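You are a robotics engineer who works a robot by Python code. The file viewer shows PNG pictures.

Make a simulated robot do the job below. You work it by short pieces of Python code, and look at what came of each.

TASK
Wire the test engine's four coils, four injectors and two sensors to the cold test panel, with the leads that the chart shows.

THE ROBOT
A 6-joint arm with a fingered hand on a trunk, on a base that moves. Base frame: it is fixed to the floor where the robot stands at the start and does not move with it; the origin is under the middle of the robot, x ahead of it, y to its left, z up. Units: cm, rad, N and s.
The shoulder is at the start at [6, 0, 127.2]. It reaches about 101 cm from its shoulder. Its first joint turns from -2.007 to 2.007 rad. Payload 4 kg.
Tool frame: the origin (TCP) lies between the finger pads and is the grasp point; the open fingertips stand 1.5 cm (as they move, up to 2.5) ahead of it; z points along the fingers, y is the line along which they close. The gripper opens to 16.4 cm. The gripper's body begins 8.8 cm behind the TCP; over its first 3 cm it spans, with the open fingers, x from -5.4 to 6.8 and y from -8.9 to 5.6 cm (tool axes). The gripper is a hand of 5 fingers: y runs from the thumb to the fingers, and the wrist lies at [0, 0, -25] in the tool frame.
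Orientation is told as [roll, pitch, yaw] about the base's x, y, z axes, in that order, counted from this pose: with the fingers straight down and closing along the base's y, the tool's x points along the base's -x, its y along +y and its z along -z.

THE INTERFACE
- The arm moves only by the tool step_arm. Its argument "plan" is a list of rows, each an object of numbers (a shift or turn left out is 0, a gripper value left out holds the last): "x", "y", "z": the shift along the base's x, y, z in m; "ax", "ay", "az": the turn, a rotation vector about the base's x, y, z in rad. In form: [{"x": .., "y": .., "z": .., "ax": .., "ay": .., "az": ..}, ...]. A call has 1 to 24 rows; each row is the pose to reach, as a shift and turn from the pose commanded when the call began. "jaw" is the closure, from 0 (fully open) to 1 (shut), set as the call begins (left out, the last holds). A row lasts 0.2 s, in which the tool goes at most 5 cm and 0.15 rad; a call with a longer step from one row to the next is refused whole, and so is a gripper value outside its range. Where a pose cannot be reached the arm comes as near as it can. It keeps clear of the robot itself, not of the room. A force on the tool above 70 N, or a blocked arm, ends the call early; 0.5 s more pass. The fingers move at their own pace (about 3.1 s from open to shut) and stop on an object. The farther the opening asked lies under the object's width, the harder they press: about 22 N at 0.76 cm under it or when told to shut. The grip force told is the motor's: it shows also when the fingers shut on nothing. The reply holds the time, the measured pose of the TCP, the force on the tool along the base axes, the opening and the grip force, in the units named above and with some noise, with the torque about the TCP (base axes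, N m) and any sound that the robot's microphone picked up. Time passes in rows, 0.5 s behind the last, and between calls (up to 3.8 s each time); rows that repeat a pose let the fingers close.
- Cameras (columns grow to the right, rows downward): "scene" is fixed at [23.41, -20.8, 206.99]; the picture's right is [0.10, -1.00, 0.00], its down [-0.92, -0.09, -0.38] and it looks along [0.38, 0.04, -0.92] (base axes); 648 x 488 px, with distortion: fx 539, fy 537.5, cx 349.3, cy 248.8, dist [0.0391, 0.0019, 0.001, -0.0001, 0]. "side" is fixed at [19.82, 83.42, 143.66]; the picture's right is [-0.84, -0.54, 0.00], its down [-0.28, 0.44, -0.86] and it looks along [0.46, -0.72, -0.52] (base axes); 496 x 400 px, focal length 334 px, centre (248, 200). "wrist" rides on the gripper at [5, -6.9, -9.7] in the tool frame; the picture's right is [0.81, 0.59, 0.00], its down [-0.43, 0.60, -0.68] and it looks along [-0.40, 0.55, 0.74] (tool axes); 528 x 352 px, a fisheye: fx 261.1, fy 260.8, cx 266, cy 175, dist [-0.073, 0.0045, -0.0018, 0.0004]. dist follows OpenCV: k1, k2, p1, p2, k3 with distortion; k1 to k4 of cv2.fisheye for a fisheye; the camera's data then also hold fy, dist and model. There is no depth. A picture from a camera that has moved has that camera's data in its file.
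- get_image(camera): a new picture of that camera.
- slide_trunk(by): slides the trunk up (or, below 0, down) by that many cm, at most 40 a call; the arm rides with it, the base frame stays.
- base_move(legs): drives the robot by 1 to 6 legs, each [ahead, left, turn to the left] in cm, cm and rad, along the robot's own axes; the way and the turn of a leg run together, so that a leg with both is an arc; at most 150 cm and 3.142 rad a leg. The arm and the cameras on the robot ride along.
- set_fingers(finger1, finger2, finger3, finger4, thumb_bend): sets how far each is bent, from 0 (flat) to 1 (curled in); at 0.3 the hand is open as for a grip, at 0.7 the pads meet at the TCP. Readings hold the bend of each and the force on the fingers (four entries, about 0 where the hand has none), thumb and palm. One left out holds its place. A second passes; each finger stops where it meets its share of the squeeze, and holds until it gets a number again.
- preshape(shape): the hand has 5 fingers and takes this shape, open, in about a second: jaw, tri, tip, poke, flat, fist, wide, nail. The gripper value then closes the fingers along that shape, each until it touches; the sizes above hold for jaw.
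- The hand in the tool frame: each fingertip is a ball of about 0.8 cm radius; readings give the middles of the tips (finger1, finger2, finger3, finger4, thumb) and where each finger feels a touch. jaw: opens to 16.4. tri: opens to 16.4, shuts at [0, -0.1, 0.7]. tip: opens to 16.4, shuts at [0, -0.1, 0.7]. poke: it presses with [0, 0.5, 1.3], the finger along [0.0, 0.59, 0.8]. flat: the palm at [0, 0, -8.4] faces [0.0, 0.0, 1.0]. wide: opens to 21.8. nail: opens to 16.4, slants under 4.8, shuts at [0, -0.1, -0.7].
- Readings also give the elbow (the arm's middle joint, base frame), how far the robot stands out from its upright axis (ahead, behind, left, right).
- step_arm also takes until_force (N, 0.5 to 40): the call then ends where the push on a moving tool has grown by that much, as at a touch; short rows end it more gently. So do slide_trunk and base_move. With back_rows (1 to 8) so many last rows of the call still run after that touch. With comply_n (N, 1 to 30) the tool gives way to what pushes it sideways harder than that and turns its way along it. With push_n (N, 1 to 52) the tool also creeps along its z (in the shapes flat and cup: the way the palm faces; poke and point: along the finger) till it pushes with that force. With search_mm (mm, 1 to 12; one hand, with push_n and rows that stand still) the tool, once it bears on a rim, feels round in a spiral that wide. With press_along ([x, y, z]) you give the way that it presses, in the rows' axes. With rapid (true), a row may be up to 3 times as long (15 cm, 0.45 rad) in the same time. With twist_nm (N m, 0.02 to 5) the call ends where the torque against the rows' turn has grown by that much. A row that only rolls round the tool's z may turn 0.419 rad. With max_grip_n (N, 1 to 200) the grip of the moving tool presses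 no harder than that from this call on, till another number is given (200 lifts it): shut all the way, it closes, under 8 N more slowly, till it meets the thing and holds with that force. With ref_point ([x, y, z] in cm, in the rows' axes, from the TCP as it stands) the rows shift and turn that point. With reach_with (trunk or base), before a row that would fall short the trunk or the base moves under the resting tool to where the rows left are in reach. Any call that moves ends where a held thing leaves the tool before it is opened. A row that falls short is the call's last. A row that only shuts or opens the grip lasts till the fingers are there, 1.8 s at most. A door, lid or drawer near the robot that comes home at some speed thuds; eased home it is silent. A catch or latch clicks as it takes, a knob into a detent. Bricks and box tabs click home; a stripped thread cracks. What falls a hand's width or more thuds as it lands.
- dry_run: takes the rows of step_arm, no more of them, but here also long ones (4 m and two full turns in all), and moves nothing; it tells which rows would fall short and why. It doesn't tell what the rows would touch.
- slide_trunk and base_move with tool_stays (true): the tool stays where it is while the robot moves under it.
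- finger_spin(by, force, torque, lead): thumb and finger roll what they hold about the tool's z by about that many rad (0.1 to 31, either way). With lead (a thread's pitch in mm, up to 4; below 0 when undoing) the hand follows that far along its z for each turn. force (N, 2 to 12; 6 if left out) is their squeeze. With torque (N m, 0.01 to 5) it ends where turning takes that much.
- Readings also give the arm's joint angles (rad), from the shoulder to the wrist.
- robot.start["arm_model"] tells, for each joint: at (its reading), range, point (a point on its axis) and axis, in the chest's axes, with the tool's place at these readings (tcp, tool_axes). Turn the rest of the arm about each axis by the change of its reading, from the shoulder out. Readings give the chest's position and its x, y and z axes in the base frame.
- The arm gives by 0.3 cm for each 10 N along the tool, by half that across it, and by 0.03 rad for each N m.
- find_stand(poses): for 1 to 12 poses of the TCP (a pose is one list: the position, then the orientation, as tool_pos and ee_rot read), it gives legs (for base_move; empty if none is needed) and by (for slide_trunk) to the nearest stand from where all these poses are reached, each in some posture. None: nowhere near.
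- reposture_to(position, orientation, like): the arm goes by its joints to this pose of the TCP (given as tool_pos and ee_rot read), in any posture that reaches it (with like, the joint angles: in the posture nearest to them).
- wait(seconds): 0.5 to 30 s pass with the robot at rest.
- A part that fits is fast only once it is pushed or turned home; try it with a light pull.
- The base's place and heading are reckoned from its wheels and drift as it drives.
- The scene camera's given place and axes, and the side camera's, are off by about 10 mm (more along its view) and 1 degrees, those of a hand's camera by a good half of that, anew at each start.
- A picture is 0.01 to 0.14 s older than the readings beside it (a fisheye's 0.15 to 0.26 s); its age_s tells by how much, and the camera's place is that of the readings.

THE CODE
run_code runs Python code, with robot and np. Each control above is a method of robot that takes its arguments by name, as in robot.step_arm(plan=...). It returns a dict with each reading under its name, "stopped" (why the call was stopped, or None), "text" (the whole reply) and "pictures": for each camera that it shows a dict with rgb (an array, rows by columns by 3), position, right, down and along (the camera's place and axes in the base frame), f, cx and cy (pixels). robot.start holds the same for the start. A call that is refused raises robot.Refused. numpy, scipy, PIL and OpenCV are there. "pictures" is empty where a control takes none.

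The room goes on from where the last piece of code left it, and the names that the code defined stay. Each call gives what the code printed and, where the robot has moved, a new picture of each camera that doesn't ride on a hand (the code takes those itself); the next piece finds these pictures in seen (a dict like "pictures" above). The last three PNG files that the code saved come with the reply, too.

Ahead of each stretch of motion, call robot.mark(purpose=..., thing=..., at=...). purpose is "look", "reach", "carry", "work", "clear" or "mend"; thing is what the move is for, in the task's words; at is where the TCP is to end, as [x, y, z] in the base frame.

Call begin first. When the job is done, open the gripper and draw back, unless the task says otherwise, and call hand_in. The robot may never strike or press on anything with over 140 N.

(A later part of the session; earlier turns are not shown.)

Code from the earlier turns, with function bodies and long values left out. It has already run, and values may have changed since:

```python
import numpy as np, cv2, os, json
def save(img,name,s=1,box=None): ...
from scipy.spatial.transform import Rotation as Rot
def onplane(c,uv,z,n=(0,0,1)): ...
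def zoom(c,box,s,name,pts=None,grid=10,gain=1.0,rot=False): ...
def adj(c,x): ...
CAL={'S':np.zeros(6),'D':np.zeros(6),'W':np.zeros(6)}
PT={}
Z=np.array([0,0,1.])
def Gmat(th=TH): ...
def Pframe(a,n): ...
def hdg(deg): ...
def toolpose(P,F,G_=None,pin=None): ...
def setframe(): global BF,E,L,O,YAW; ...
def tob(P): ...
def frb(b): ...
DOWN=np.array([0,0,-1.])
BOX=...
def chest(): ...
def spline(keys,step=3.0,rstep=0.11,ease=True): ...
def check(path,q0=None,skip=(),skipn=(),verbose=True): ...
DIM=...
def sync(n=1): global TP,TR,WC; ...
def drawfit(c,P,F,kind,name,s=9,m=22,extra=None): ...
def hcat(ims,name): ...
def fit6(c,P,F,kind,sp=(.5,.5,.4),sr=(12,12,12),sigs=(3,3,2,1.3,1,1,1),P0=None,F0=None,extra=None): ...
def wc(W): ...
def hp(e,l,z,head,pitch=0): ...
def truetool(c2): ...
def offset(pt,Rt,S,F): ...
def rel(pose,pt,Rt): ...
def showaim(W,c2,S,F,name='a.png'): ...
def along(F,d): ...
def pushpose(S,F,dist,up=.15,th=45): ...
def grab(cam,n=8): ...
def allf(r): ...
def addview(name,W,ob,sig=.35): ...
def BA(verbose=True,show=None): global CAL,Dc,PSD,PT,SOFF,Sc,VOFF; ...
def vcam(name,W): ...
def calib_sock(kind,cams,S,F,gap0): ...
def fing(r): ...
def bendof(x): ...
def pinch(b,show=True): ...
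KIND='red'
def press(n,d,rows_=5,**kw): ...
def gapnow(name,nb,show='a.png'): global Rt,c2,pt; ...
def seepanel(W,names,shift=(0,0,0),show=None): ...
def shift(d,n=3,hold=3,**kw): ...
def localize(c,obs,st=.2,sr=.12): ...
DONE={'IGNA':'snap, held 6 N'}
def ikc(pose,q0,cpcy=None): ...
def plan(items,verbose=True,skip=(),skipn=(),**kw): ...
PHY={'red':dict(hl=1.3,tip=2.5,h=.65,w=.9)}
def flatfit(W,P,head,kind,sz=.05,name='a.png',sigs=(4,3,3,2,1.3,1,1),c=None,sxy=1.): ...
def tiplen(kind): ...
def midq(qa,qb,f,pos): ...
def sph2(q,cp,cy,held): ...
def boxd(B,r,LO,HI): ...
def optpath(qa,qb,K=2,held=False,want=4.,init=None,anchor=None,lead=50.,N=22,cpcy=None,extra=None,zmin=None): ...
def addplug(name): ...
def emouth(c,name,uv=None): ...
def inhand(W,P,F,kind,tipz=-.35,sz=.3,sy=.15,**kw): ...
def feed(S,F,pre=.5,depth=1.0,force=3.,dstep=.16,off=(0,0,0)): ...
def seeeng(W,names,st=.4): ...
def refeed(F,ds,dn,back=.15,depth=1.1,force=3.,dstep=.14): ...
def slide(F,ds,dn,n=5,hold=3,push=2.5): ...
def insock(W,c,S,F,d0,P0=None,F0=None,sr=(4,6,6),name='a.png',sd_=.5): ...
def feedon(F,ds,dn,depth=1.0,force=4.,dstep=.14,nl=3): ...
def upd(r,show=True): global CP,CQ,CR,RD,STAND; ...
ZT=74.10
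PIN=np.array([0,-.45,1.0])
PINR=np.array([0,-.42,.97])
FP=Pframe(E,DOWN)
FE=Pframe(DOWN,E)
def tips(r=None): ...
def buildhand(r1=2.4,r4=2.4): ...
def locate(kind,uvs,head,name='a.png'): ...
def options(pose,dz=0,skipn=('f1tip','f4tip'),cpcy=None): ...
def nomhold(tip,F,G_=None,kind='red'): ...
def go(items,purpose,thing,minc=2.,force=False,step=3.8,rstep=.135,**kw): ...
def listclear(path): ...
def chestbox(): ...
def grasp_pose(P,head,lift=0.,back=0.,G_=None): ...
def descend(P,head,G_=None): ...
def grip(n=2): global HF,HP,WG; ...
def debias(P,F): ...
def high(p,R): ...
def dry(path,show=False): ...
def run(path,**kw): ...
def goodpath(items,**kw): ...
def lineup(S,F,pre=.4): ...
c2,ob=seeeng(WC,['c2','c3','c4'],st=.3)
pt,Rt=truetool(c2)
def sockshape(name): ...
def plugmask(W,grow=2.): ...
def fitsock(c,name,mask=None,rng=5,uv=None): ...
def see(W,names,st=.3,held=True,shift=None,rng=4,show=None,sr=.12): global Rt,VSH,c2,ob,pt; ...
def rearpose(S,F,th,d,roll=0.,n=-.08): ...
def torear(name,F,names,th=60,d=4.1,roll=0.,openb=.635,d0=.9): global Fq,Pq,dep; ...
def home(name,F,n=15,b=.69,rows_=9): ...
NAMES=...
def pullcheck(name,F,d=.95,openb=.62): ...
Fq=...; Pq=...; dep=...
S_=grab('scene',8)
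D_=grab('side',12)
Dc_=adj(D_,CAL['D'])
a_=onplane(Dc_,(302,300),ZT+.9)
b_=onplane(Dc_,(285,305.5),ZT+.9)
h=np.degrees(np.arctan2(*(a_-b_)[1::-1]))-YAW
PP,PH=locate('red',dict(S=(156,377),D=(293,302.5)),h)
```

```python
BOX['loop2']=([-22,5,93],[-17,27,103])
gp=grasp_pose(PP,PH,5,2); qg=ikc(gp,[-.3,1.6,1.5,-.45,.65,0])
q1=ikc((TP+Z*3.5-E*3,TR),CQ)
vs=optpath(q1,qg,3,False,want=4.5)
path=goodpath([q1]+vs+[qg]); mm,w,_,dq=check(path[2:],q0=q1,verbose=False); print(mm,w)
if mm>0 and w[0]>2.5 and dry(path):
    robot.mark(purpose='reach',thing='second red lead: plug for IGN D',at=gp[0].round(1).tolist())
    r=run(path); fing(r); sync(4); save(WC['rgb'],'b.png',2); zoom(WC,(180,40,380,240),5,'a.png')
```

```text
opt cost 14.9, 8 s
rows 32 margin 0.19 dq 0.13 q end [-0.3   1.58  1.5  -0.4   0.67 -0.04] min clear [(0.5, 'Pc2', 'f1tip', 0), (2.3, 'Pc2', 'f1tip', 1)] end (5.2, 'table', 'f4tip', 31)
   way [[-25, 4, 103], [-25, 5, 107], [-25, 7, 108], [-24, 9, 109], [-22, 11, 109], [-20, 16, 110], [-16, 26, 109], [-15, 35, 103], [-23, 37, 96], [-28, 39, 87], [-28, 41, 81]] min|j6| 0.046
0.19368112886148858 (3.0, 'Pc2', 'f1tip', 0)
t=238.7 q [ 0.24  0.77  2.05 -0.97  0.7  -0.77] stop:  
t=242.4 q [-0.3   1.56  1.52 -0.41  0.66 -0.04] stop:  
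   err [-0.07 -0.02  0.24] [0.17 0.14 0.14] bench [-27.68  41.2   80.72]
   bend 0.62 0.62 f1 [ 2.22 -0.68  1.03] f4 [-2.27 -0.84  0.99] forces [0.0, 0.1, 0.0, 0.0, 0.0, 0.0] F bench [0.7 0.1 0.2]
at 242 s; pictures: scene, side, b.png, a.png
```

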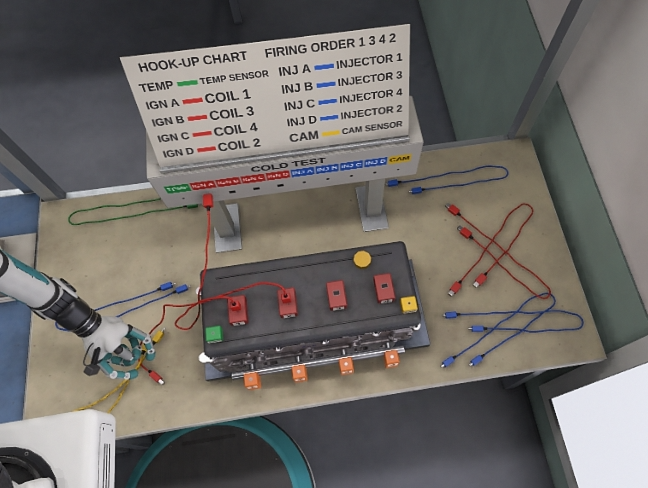

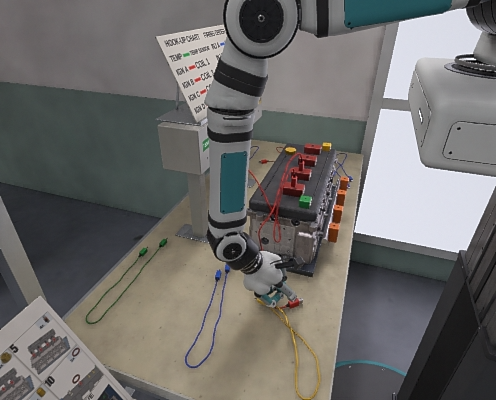

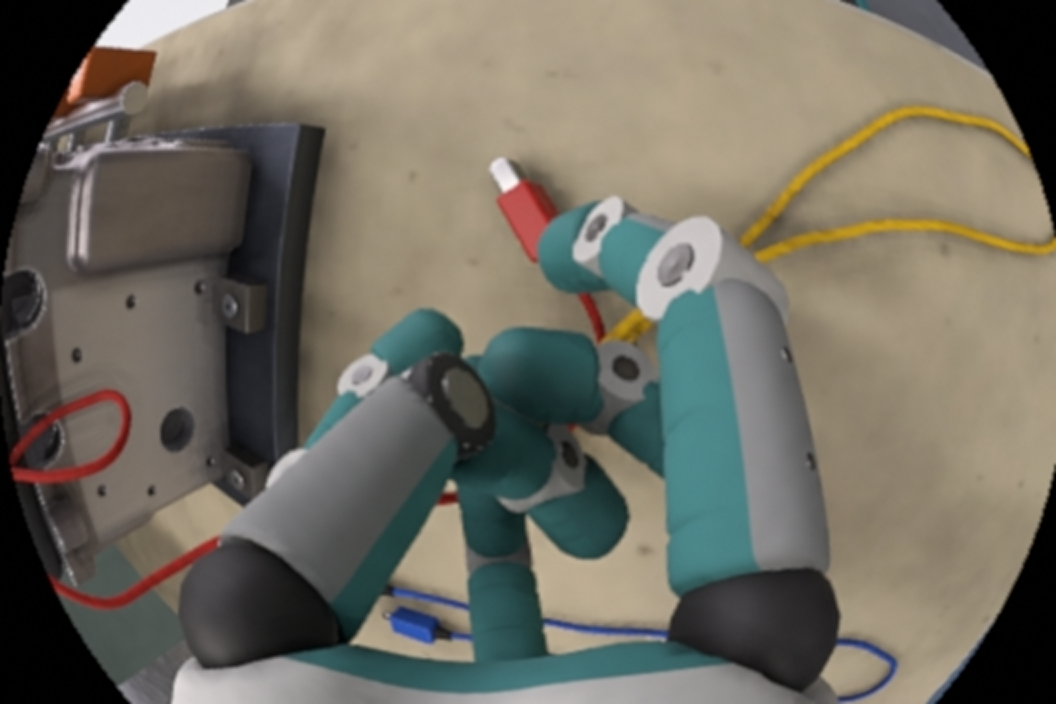

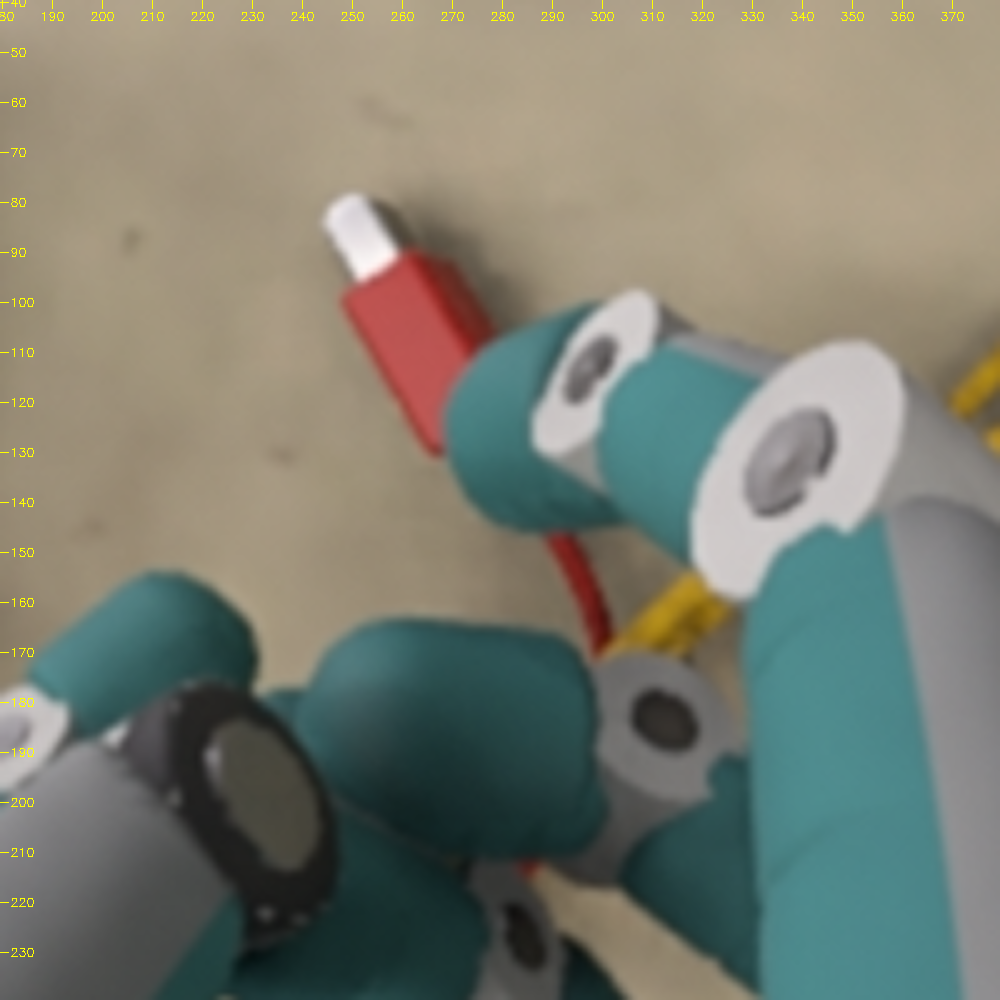

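```python
buildhand(1.5,1.5)
for ro in (-90,90):
  for th in (35,44):
    F=FP@Rot.from_euler('x',ro,degrees=True).as_matrix(); print(ro,th,'n',(F[:,2]@BF.T).round(0)); options(nomhold(PT['IGND']+E*.8,F,Gmat(np.radians(th))))
DIM['redS']=dict(DIM['red'],b=[DIM['red']['b'][0],DIM['red']['b'][2],DIM['red']['b'][1]],t=[1.18,.68,1.17])
c=wc(WC); P0=np.array([PP[0],PP[1],ZT+.9]); F0=Pframe(hdg(PH),DOWN)@Rot.from_euler('x',90,degrees=True).as_matrix()
Ps,Fs,inf=fit6(c,P0,F0,'red',sp=(1,.1,1),sr=(10,12,4),sigs=(4,3,3,2,1.3,1,1)); print(tob(Ps),inf); drawfit(c,Ps,Fs,'red','a.png')
```

```text
-90 35 n [-0. -1. -0.]
   [ 0.37  1.46  1.62  0.59 -1.52  1.54] m -0.11 [(-2.7, 'loop2', 'wrist'), (-0.7, 'loop1', 'wrist')]
   [ 0.37  1.46  1.62 -2.55  1.52 -1.6 ] m -0.11 [(-2.7, 'loop2', 'wrist'), (-0.7, 'loop1', 'wrist')]
-90 44 n [-0. -1. -0.]
   [ 0.46  1.46  1.67 -2.8   1.56 -1.57] m -0.15 [(-2.7, 'loop2', 'wrist'), (-0.7, 'loop1', 'wrist')]
   [ 0.46  1.46  1.67  0.34 -1.56  1.57] m -0.15 [(-2.7, 'loop2', 'wrist'), (-0.7, 'loop1', 'wrist')]
90 35 n [ 0.  1. -0.]
90 44 n [ 0.  1. -0.]
[-30.17  39.12  74.86] {'x': [-0.3, 0.14, -0.19, 14.92, 1.74, -4.5, -0.46, -0.06], 'sd': [0.03, 0.08, 0.05, 4.03, 0.51, 1.85], 'cost': 63}
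at 242 s; pictures: a.png
```

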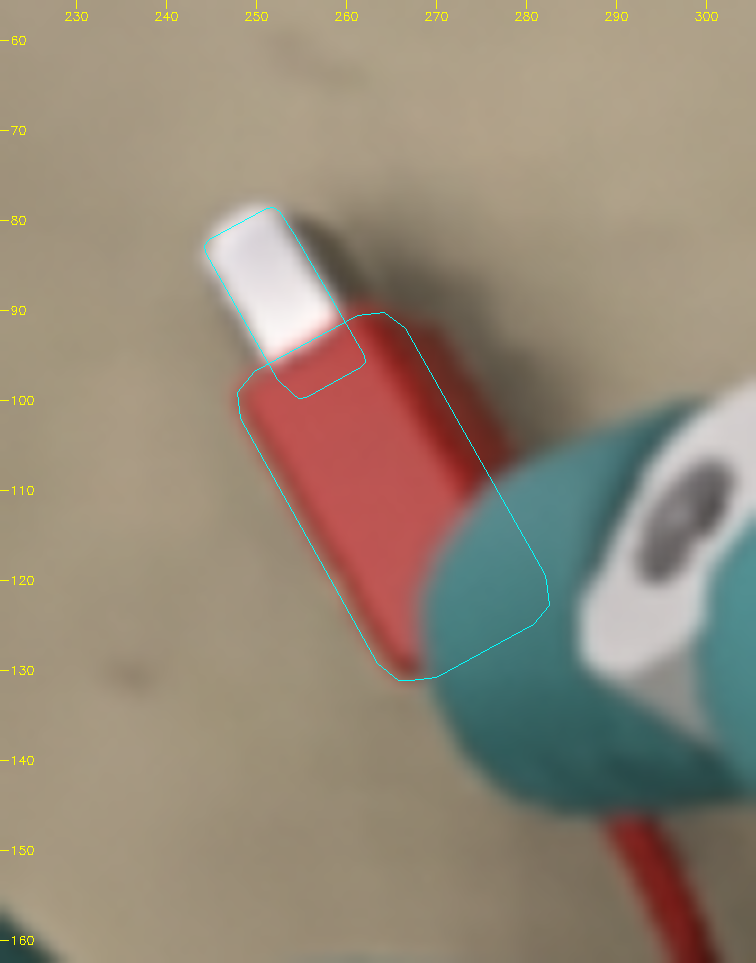

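```python
Ps,Fs,inf=fit6(c,np.array([Ps[0],Ps[1],ZT+.85]),F0,'red',sp=(1,.05,1),sr=(.5,8,.5),sigs=(3,2,1.3,1,1)); hs_=np.degrees(np.arctan2(Fs[1,0],Fs[0,0])); print(tob(Ps),hs_-YAW)
Fh=Pframe(hdg(hs_),DOWN); left=-Fh[:,1]
def at(lft,h,back=0): p,R=grasp_pose(Ps,hs_,h-1.0,back); return (p+left*lft,R)
path=spline([(TP,TR),at(.15,2.8,.2),at(.2,1.25,-.2)],1.3,.06)+[at(.6,1.2,-.2),at(.95,1.35,-.2),at(1.3,1.65,-.2),at(1.7,2.05,-.2),at(2.1,2.45,-.2),at(2.1,2.7,.2)]
check(path)
robot.mark(purpose='mend',thing='second red lead: tip its plug flat',at=path[-1][0].round(1).tolist())
r=run(path); fing(r); sync(4); save(WC['rgb'],'b.png',2); zoom(WC,(180,40,380,240),5,'a.png')
```

```text
[-30.24  39.27  74.93] -138.48295891310806
rows 12 margin 0.75 dq 0.03 q end [-0.24  1.67  1.41 -0.45  0.66 -0.05] min clear [(0.3, 'table', 'f1tip', 5), (0.3, 'table', 'f1tip', 6)] end (1.8, 'table', 'f4tip', 11)
t=245.2 q [-0.24  1.68  1.4  -0.45  0.67 -0.04] stop:  
   err [ 0.18 -0.06 -0.3 ] [-0.14 -0.06  0.16] bench [-27.35  38.78  76.88]
   bend 0.62 0.62 f1 [ 2.3  -0.7   0.88] f4 [-2.27 -0.84  0.99] forces [0.0, 0.1, 0.0, 0.0, 0.0, 0.0] F bench [-1.1 -0.3  0.4]
at 245 s; pictures: scene, side, b.png, a.png
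```

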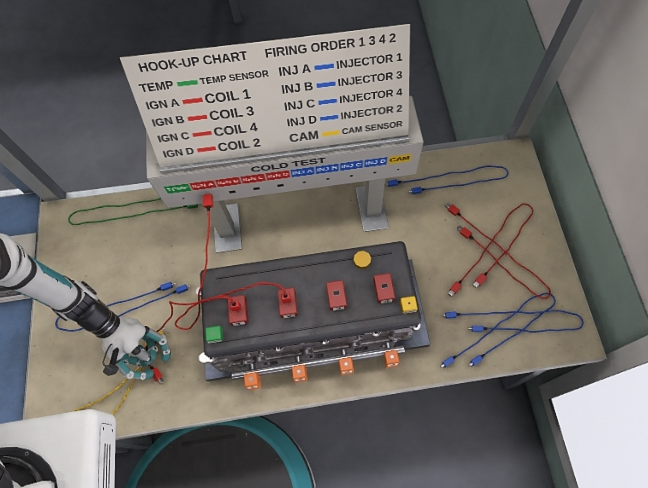

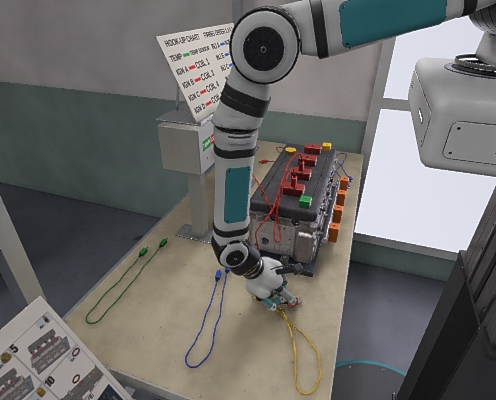

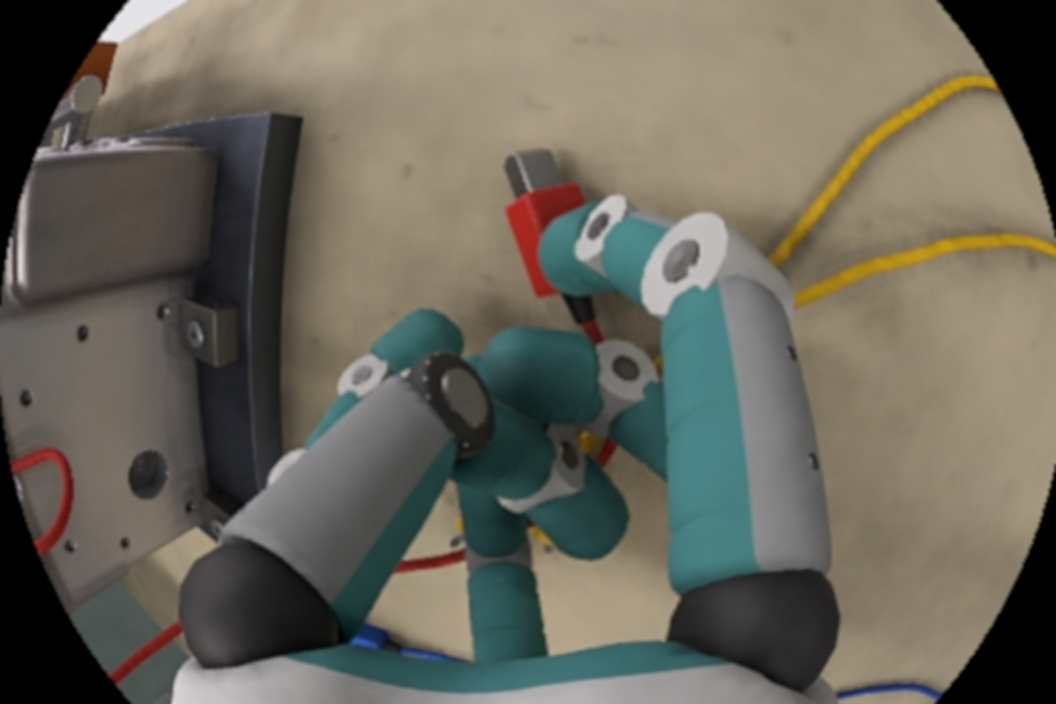

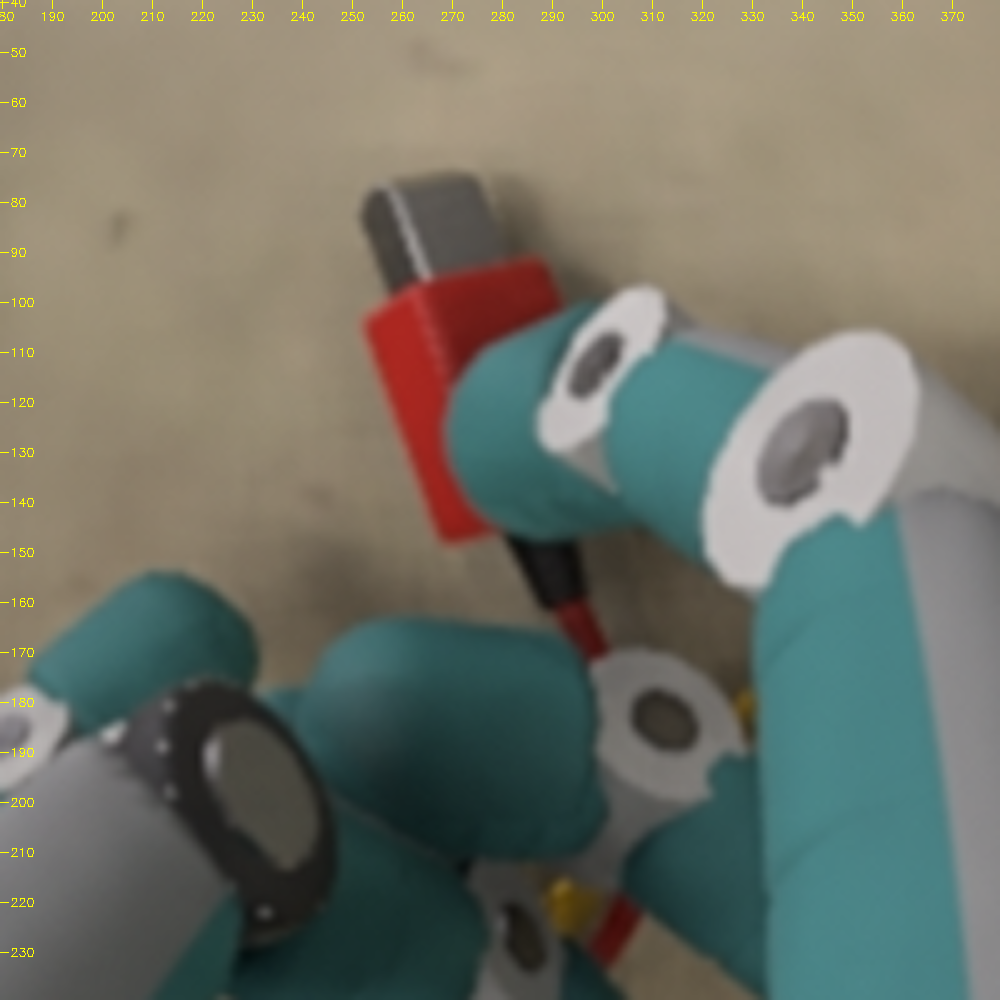

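```python
r=shift(left*1.15-Z*.2+Fh[:,0]*.25,4,1,until_force=4); zoom(WC,(180,40,380,240),5,'a.png'); print((tips()@TR.T+TP)[:,2]-ZT)
```

```text
t=246.7 q [-0.21  1.68  1.38 -0.47  0.68 -0.06] stop:  
   bend 0.62 0.62 f1 [ 2.39 -0.8   1.  ] f4 [-2.27 -0.84  0.99] forces [0.2, 0.0, 0.1, 0.0, 0.1, 0.1] F bench [-0.3 -0.3  1.4]
   bench [-26.8   37.83  76.66]
[2.2  2.24]
at 247 s; pictures: scene, side, a.png
```

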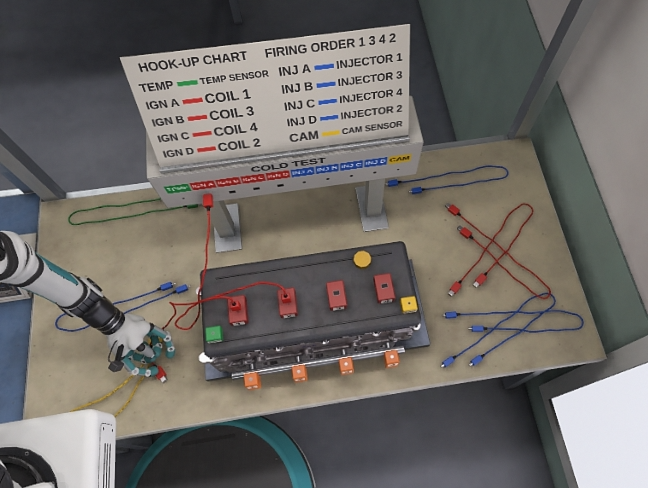

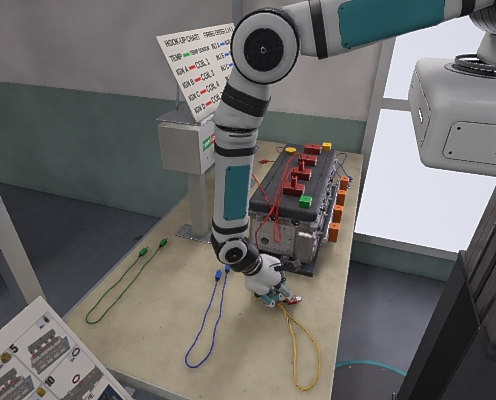

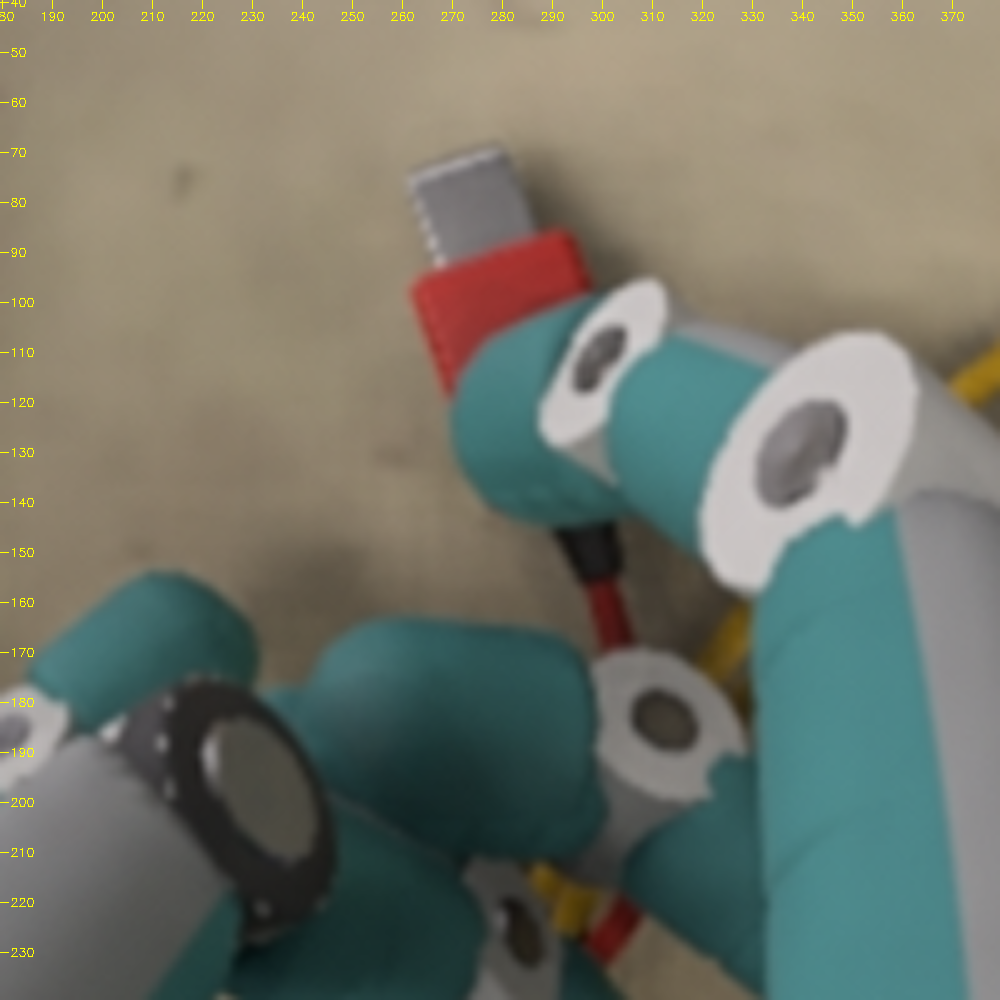

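```python
R20=Rot.from_rotvec(-Fh[:,1]*np.radians(9)).as_matrix()@TR; pc=TP+TR@PIN
path=spline([(TP,TR),(pc+Z*.3-R20@PIN,R20),(TP+Z*2.6-left*1.3-Fh[:,0]*1.3,TR)],1.,.06)
print(np.degrees(np.arccos(-R20[2,2])))
r=run(path); fing(r); sync(4); zoom(WC,(180,40,380,240),5,'a.png')
```

```text
26.145302405355313
t=248.6 q [-0.26  1.61  1.47 -0.44  0.67 -0.05] stop:  
   err [-0.29  0.07  0.08] [0.05 0.02 0.17] bench [-26.95  39.81  79.34]
   bend 0.62 0.62 f1 [ 2.26 -0.69  0.96] f4 [-2.27 -0.84  0.99] forces [0.0, 0.0, 0.0, 0.1, 0.0, 0.0] F bench [ 0.4 -0.2 -0.9]
at 249 s; pictures: scene, side, a.png
```

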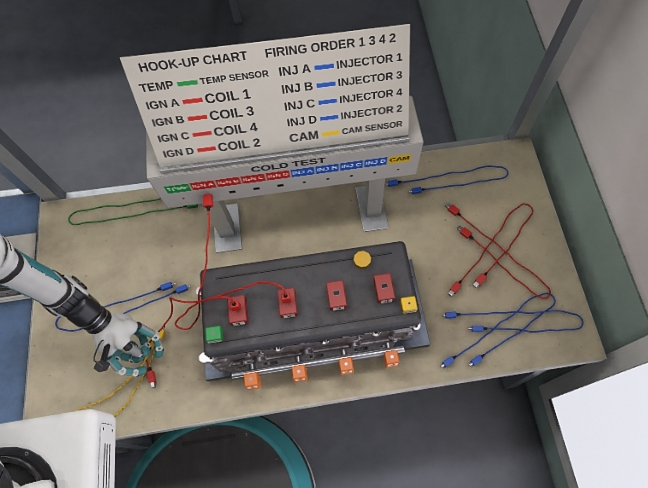

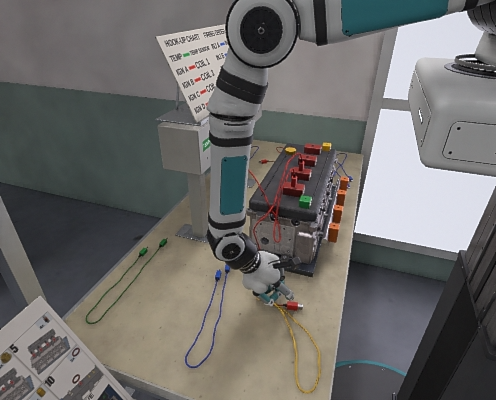

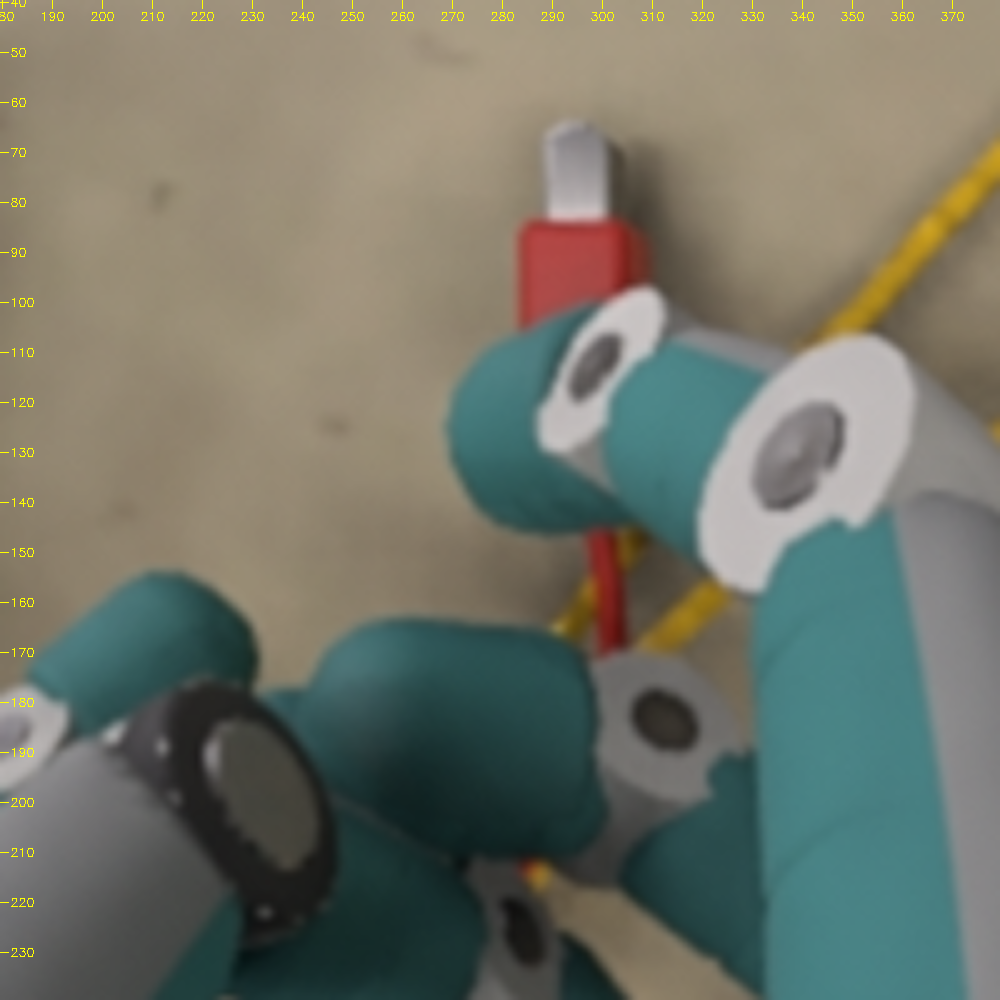

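```python
cp,cy=chest(); print(cp)
keep=BOX.pop('chest')
for dz in (-7,-15,-22,-30):
  for ro,th in ((-90,35),(-90,30),(-78,35)):
    F=FP@Rot.from_euler('x',ro,degrees=True).as_matrix(); print(dz,ro,th); options(nomhold(PT['IGND']+E*.8,F,Gmat(np.radians(th))),dz)
BOX['chest']=keep
S_=grab('scene',8); D_=grab('side',12); Sc_=adj(S_,CAL['S']); Dc_=adj(D_,CAL['D'])
hcat([zoom(D_,(200,135,330,330),5,None),zoom(S_,(120,190,310,400),5,None)],'b.png'); save(WC['rgb'],'a.png',2)
```

```text
[ 10.97  18.55 145.21]
-7 -90 35
   [ 0.37  1.27  1.8   0.59 -1.51  1.53] m -0.10 [(-2.8, 'loop2', 'wrist'), (-0.8, 'loop1', 'wrist')]
   [ 0.37  1.27  1.8  -2.55  1.51 -1.61] m -0.10 [(-2.8, 'loop2', 'wrist'), (-0.8, 'loop1', 'wrist')]
-7 -90 30
   [ 0.33  1.28  1.76  0.72 -1.49  1.5 ] m -0.08 [(-2.8, 'loop2', 'wrist'), (-1.0, 'CIGNA', 'palm')]
   [ 0.33  1.28  1.76 -2.42  1.49 -1.64] m -0.08 [(-2.8, 'loop2', 'wrist'), (-1.0, 'CIGNA', 'palm')]
-7 -78 35
   [ 0.38  1.15  1.89  0.58 -1.31  1.63] m 0.10 [(1.1, 'CIGNA', 'palm'), (1.5, 'loop2', 'hous')]
   [ 0.38  1.15  1.89 -2.56  1.31 -1.51] m 0.10 [(1.1, 'CIGNA', 'palm'), (1.4, 'loop2', 'hous')]
-15 -90 35
   [ 0.37  1.05  1.97  0.59 -1.46  1.5 ] m -0.05 [(-2.8, 'loop2', 'wrist'), (-0.8, 'loop1', 'wrist')]
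   [ 0.37  1.05  1.97 -2.55  1.46 -1.64] m -0.05 [(-2.8, 'loop2', 'wrist'), (-0.8, 'loop1', 'wrist')]
-15 -90 30
   [ 0.33  1.06  1.93  0.73 -1.45  1.46] m -0.04 [(-2.9, 'loop2', 'wrist'), (-1.0, 'CIGNA', 'palm')]
   [ 0.33  1.06  1.93 -2.41  1.45 -1.68] m -0.04 [(-2.9, 'loop2', 'wrist'), (-1.0, 'CIGNA', 'palm')]
-15 -78 35
   [ 0.38  0.92  2.03  0.6  -1.24  1.59] m 0.17 [(1.1, 'CIGNA', 'palm'), (1.5, 'loop2', 'hous')]
   [ 0.38  0.92  2.03 -2.55  1.24 -1.56] m 0.17 [(1.1, 'CIGNA', 'palm'), (1.4, 'loop2', 'hous')]
-22 -90 35
   [ 0.37  0.85  2.07  0.6  -1.39  1.45] m 0.02 [(-2.9, 'loop2', 'wrist'), (-0.9, 'loop1', 'wrist')]
   [ 0.37  0.85  2.07 -2.54  1.39 -1.69] m 0.02 [(-2.9, 'loop2', 'wrist'), (-0.9, 'loop1', 'wrist')]
-22 -90 30
   [ 0.33  0.86  2.03  0.74 -1.39  1.41] m 0.03 [(-2.9, 'loop2', 'wrist'), (-1.0, 'CIGNA', 'palm')]
   [ 0.33  0.86  2.03 -2.41  1.39 -1.74] m 0.03 [(-2.9, 'loop2', 'wrist'), (-1.0, 'CIGNA', 'palm')]
-22 -78 35
   [ 0.38  0.73  2.12  0.62 -1.16  1.52] m 0.26 [(1.1, 'CIGNA', 'palm'), (1.5, 'loop2', 'hous')]
   [ 0.38  0.73  2.12 -2.52  1.16 -1.62] m 0.26 [(1.1, 'CIGNA', 'palm'), (1.4, 'loop2', 'hous')]
-30 -90 35
   [ 0.37  0.63  2.16  0.62 -1.28  1.37] m 0.14 [(-3.0, 'loop2', 'wrist'), (-1.0, 'loop1', 'wrist')]
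   [ 0.37  0.63  2.16 -2.52  1.28 -1.78] m 0.14 [(-3.0, 'loop2', 'wrist'), (-1.0, 'loop1', 'wrist')]
-30 -90 30
   [ 0.33  0.65  2.12  0.76 -1.29  1.31] m 0.13 [(-3.1, 'loop2', 'wrist'), (-1.1, 'loop1', 'wrist')]
   [ 0.33  0.65  2.12 -2.38  1.29 -1.83] m 0.13 [(-3.1, 'loop2', 'wrist'), (-1.1, 'loop1', 'wrist')]
-30 -78 35
   [ 0.38  0.51  2.18 -2.47  1.03 -1.73] m 0.38 [(1.1, 'CIGNA', 'palm'), (1.3, 'loop2', 'wrist')]
   [ 0.38  0.51  2.18  0.67 -1.03  1.41] m 0.38 [(1.1, 'CIGNA', 'palm'), (1.3, 'loop2', 'wrist')]
at 249 s; pictures: b.png, a.png
```

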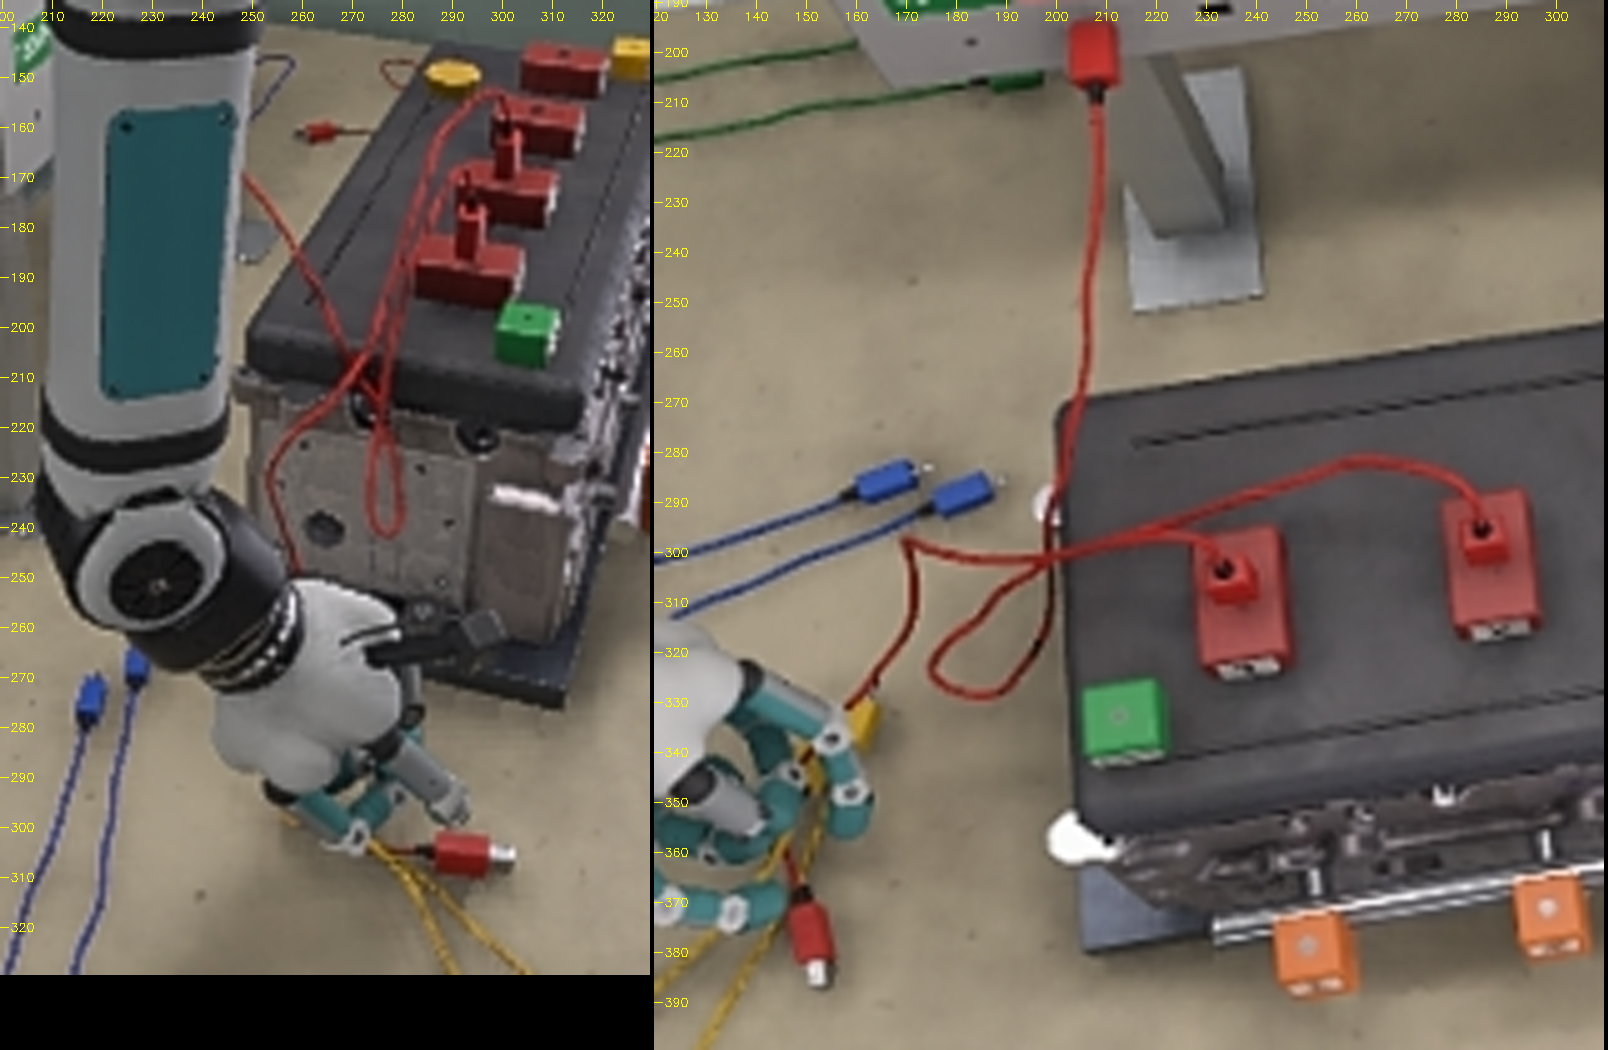

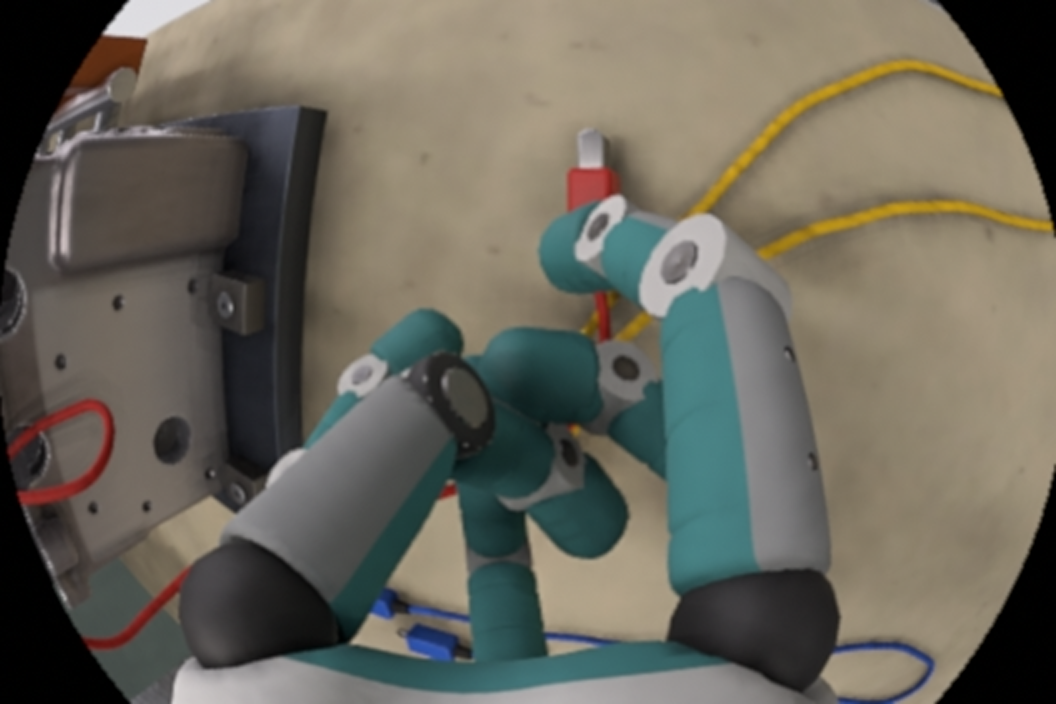

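```python
c=wc(WC); a_=onplane(c,(295,66),ZT+1.45); b_=onplane(c,(301,165),ZT+1.1); hs_=np.degrees(np.arctan2(*(a_-b_)[1::-1])); print(hs_-YAW)
F0=Pframe(hdg(hs_),DOWN)@Rot.from_euler('x',90,degrees=True).as_matrix(); P0=a_-hdg(hs_)*2.55; P0[2]=ZT+.85
Ps,Fs,inf=fit6(c,P0,F0,'red',sp=(1,.05,1),sr=(.5,5,.5),sigs=(3,2,1.3,1,1)); hs_=np.degrees(np.arctan2(Fs[1,0],Fs[0,0])); print(tob(Ps),hs_-YAW,inf)
hcat([drawfit(c,Ps,Fs,'red',None,7),drawfit(Dc_,Ps,Fs,'red',None,12,14),drawfit(Sc_,Ps,Fs,'red',None,12,14)],'a.png')
G25=Gmat(np.radians(24)); buildhand(2.3,2.3)
options(grasp_pose(Ps,hs_,.1,-.3,G25))
```

```text
-166.48268712216424
[-30.24  40.21  74.94] -172.4618802223219 {'x': [-0.03, 0.01, 0.24, 0.24, 5.98, 0.12, -0.19, -0.34], 'sd': [0.01, 0.05, 0.02, 0.46, 0.66, 0.48], 'cost': 140}
   [-0.08  1.64  1.54 -0.06  0.39  0.  ] m 1.02 [(1.9, 'table', 'f3dip'), (8.5, 'loop1', 'wrist')]
   [-0.08  1.64  1.54  3.08 -0.39 -3.14] m -0.22 [(1.9, 'table', 'f2dip'), (8.5, 'loop1', 'wrist')]
at 249 s; pictures: a.png
```

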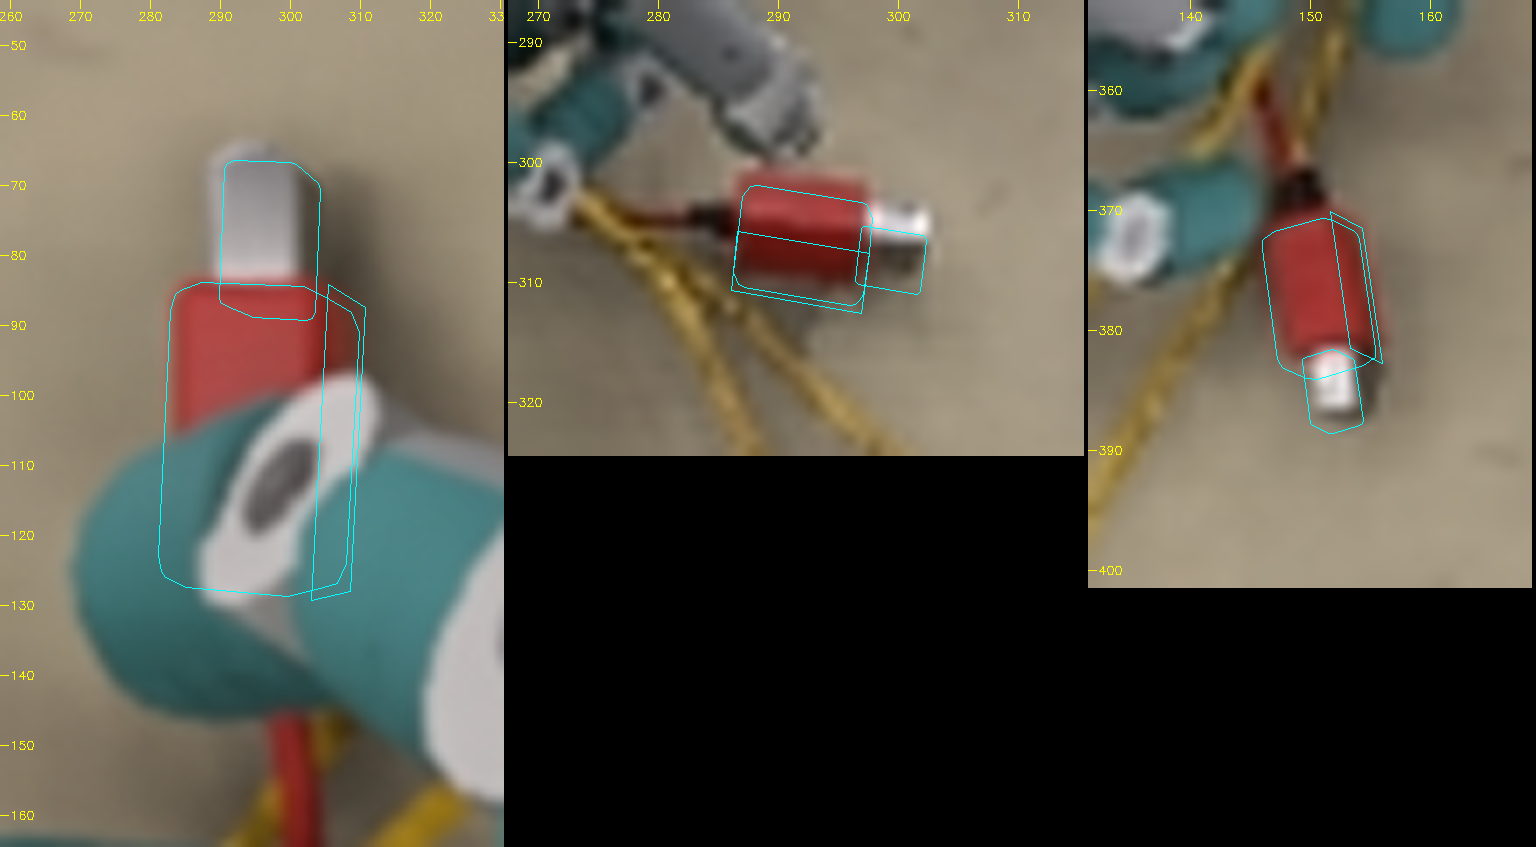

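```python
hs_=YAW-167.; Ps=frb([-30.25,40.0,ZT+.9])
g_=grasp_pose(Ps,hs_,.42,-.5,G25); path=spline([(TP,TR),grasp_pose(Ps,hs_,2.4,-.3,G25),g_],1.2,.11)+[g_]; check(path)
robot.mark(purpose='mend',thing='second red lead: take its plug off the yellow strand and lay it flat',at=g_[0].round(1).tolist())
r=run(path); fing(r); sync(3); zoom(WC,(180,60,340,220),5,'a.png'); print((tips()@TR.T+TP)[:,2]-ZT)
```

```text
rows 9 margin 0.77 dq 0.07 q end [-0.1   1.63  1.56 -0.14  0.38  0.01] min clear [(0.6, 'table', 'f1tip', 7), (0.6, 'table', 'f1tip', 8)] end (0.6, 'table', 'f1tip', 8)
t=250.8 q [-0.1   1.62  1.55 -0.13  0.39  0.01] stop:  
   err [ 0.15  0.01 -0.1 ] [ 0.02  0.09 -0.24] bench [-29.16  40.19  75.97]
   bend 0.62 0.62 f1 [ 2.26 -0.69  0.96] f4 [-2.27 -0.84  0.99] forces [0.1, 0.0, 0.0, 0.0, 0.0, 0.0] F bench [-0.2  0.6  0.1]
[1.28 1.31]
at 251 s; pictures: scene, side, a.png
```

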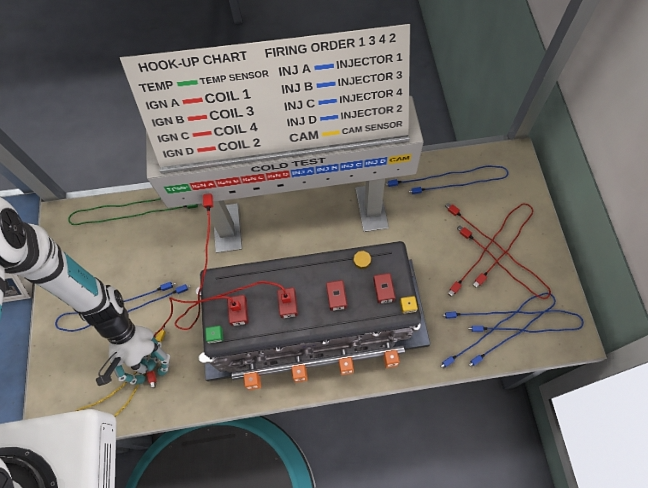

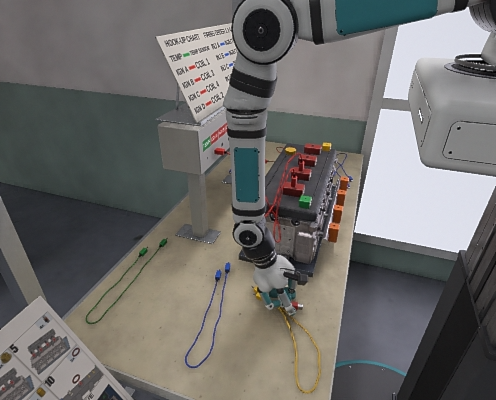

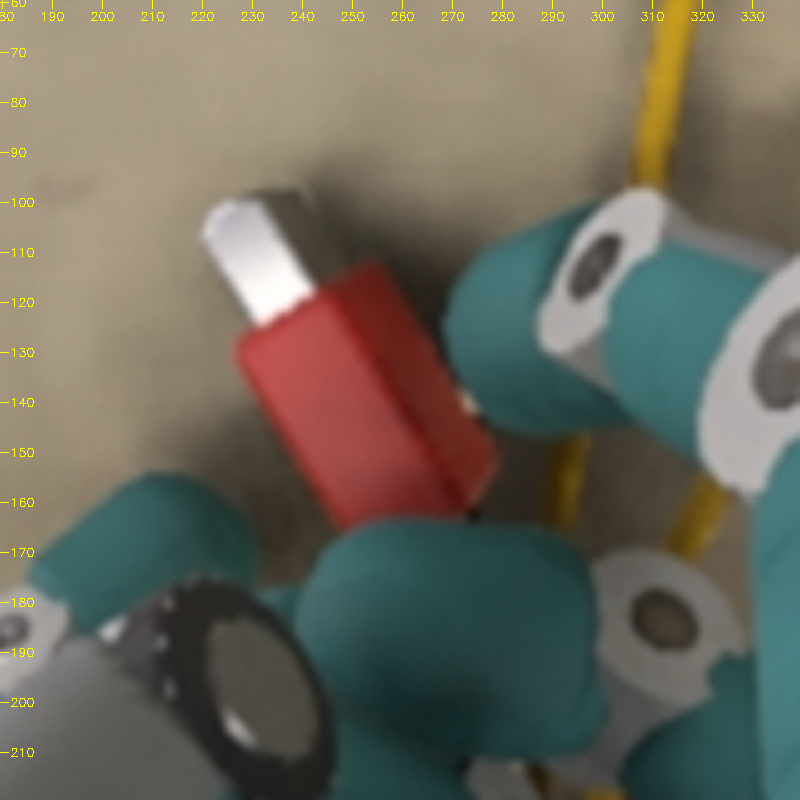

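```python
import types
S_=grab('scene'); D_=grab('side'); sync(4)
save(S_['rgb'],'s.png',2); save(D_['rgb'],'d.png',2); save(WC['rgb'],'w.png',2)
print(RD.keys()); print(RD['text'])
print(CAL.keys() if isinstance(CAL,dict) else CAL)
```

```text
dict_keys(['stopped', 'text', 'clock', 'tool_pos', 'ee_rot', 'wrist_force', 'ft_torque', 'grip_width', 'grip_force', 'shape', 'bend', 'finger forces', 'fingertips', 'joint angles', 'elbow', "joints allow a turn about the tool's z of", 'trunk travel left (down, up)', 'robot x, y, heading', 'stands out', 'chest position', 'chest axes', 'pictures', 'arrived'])
clock: 250.8
tool_pos: [43.09, 27.74, 76.16]
ee_rot: [-0.42, 0.002, -1.108]
wrist_force: [-0.3, 0.5, 0.1]
ft_torque: [0.01, 0.05, 0.02]
grip_width: 4.98
grip_force: 0.0
shape: fingers
bend: [0.62, 0.85, 0.84, 0.62, 1.0]
finger forces: [0.1, 0.0, 0.0, 0.0, 0.0, 0.0]
fingertips: [[2.26, -0.69, 0.66], [0.63, -0.7, -2.39], [-0.54, -0.61, -2.29], [-2.27, -0.84, 0.69], [0.03, 2.83, -4.15]]
joint angles: [-0.099, 1.62, 0.0, 1.552, -0.131, 0.387, 0.005]
elbow: [49.69, 31.1, 139.37]
joints allow a turn about the tool's z of: [2.967, -2.967]
trunk travel left (down, up): [-98.0, 1.0]
robot x, y, heading: [10.53, 18.26, 0.238]
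stands out: [50.3, 33.3, 30.8, 30.8]
chest position: [10.82, 18.45, 145.14]
chest axes: [[0.9718, 0.2359, -0.0017], [-0.2359, 0.9718, -0.001], [0.0014, 0.0014, 1.0]]
dict_keys(['S', 'D', 'W'])
at 251 s; pictures: s.png, d.png, w.png
```

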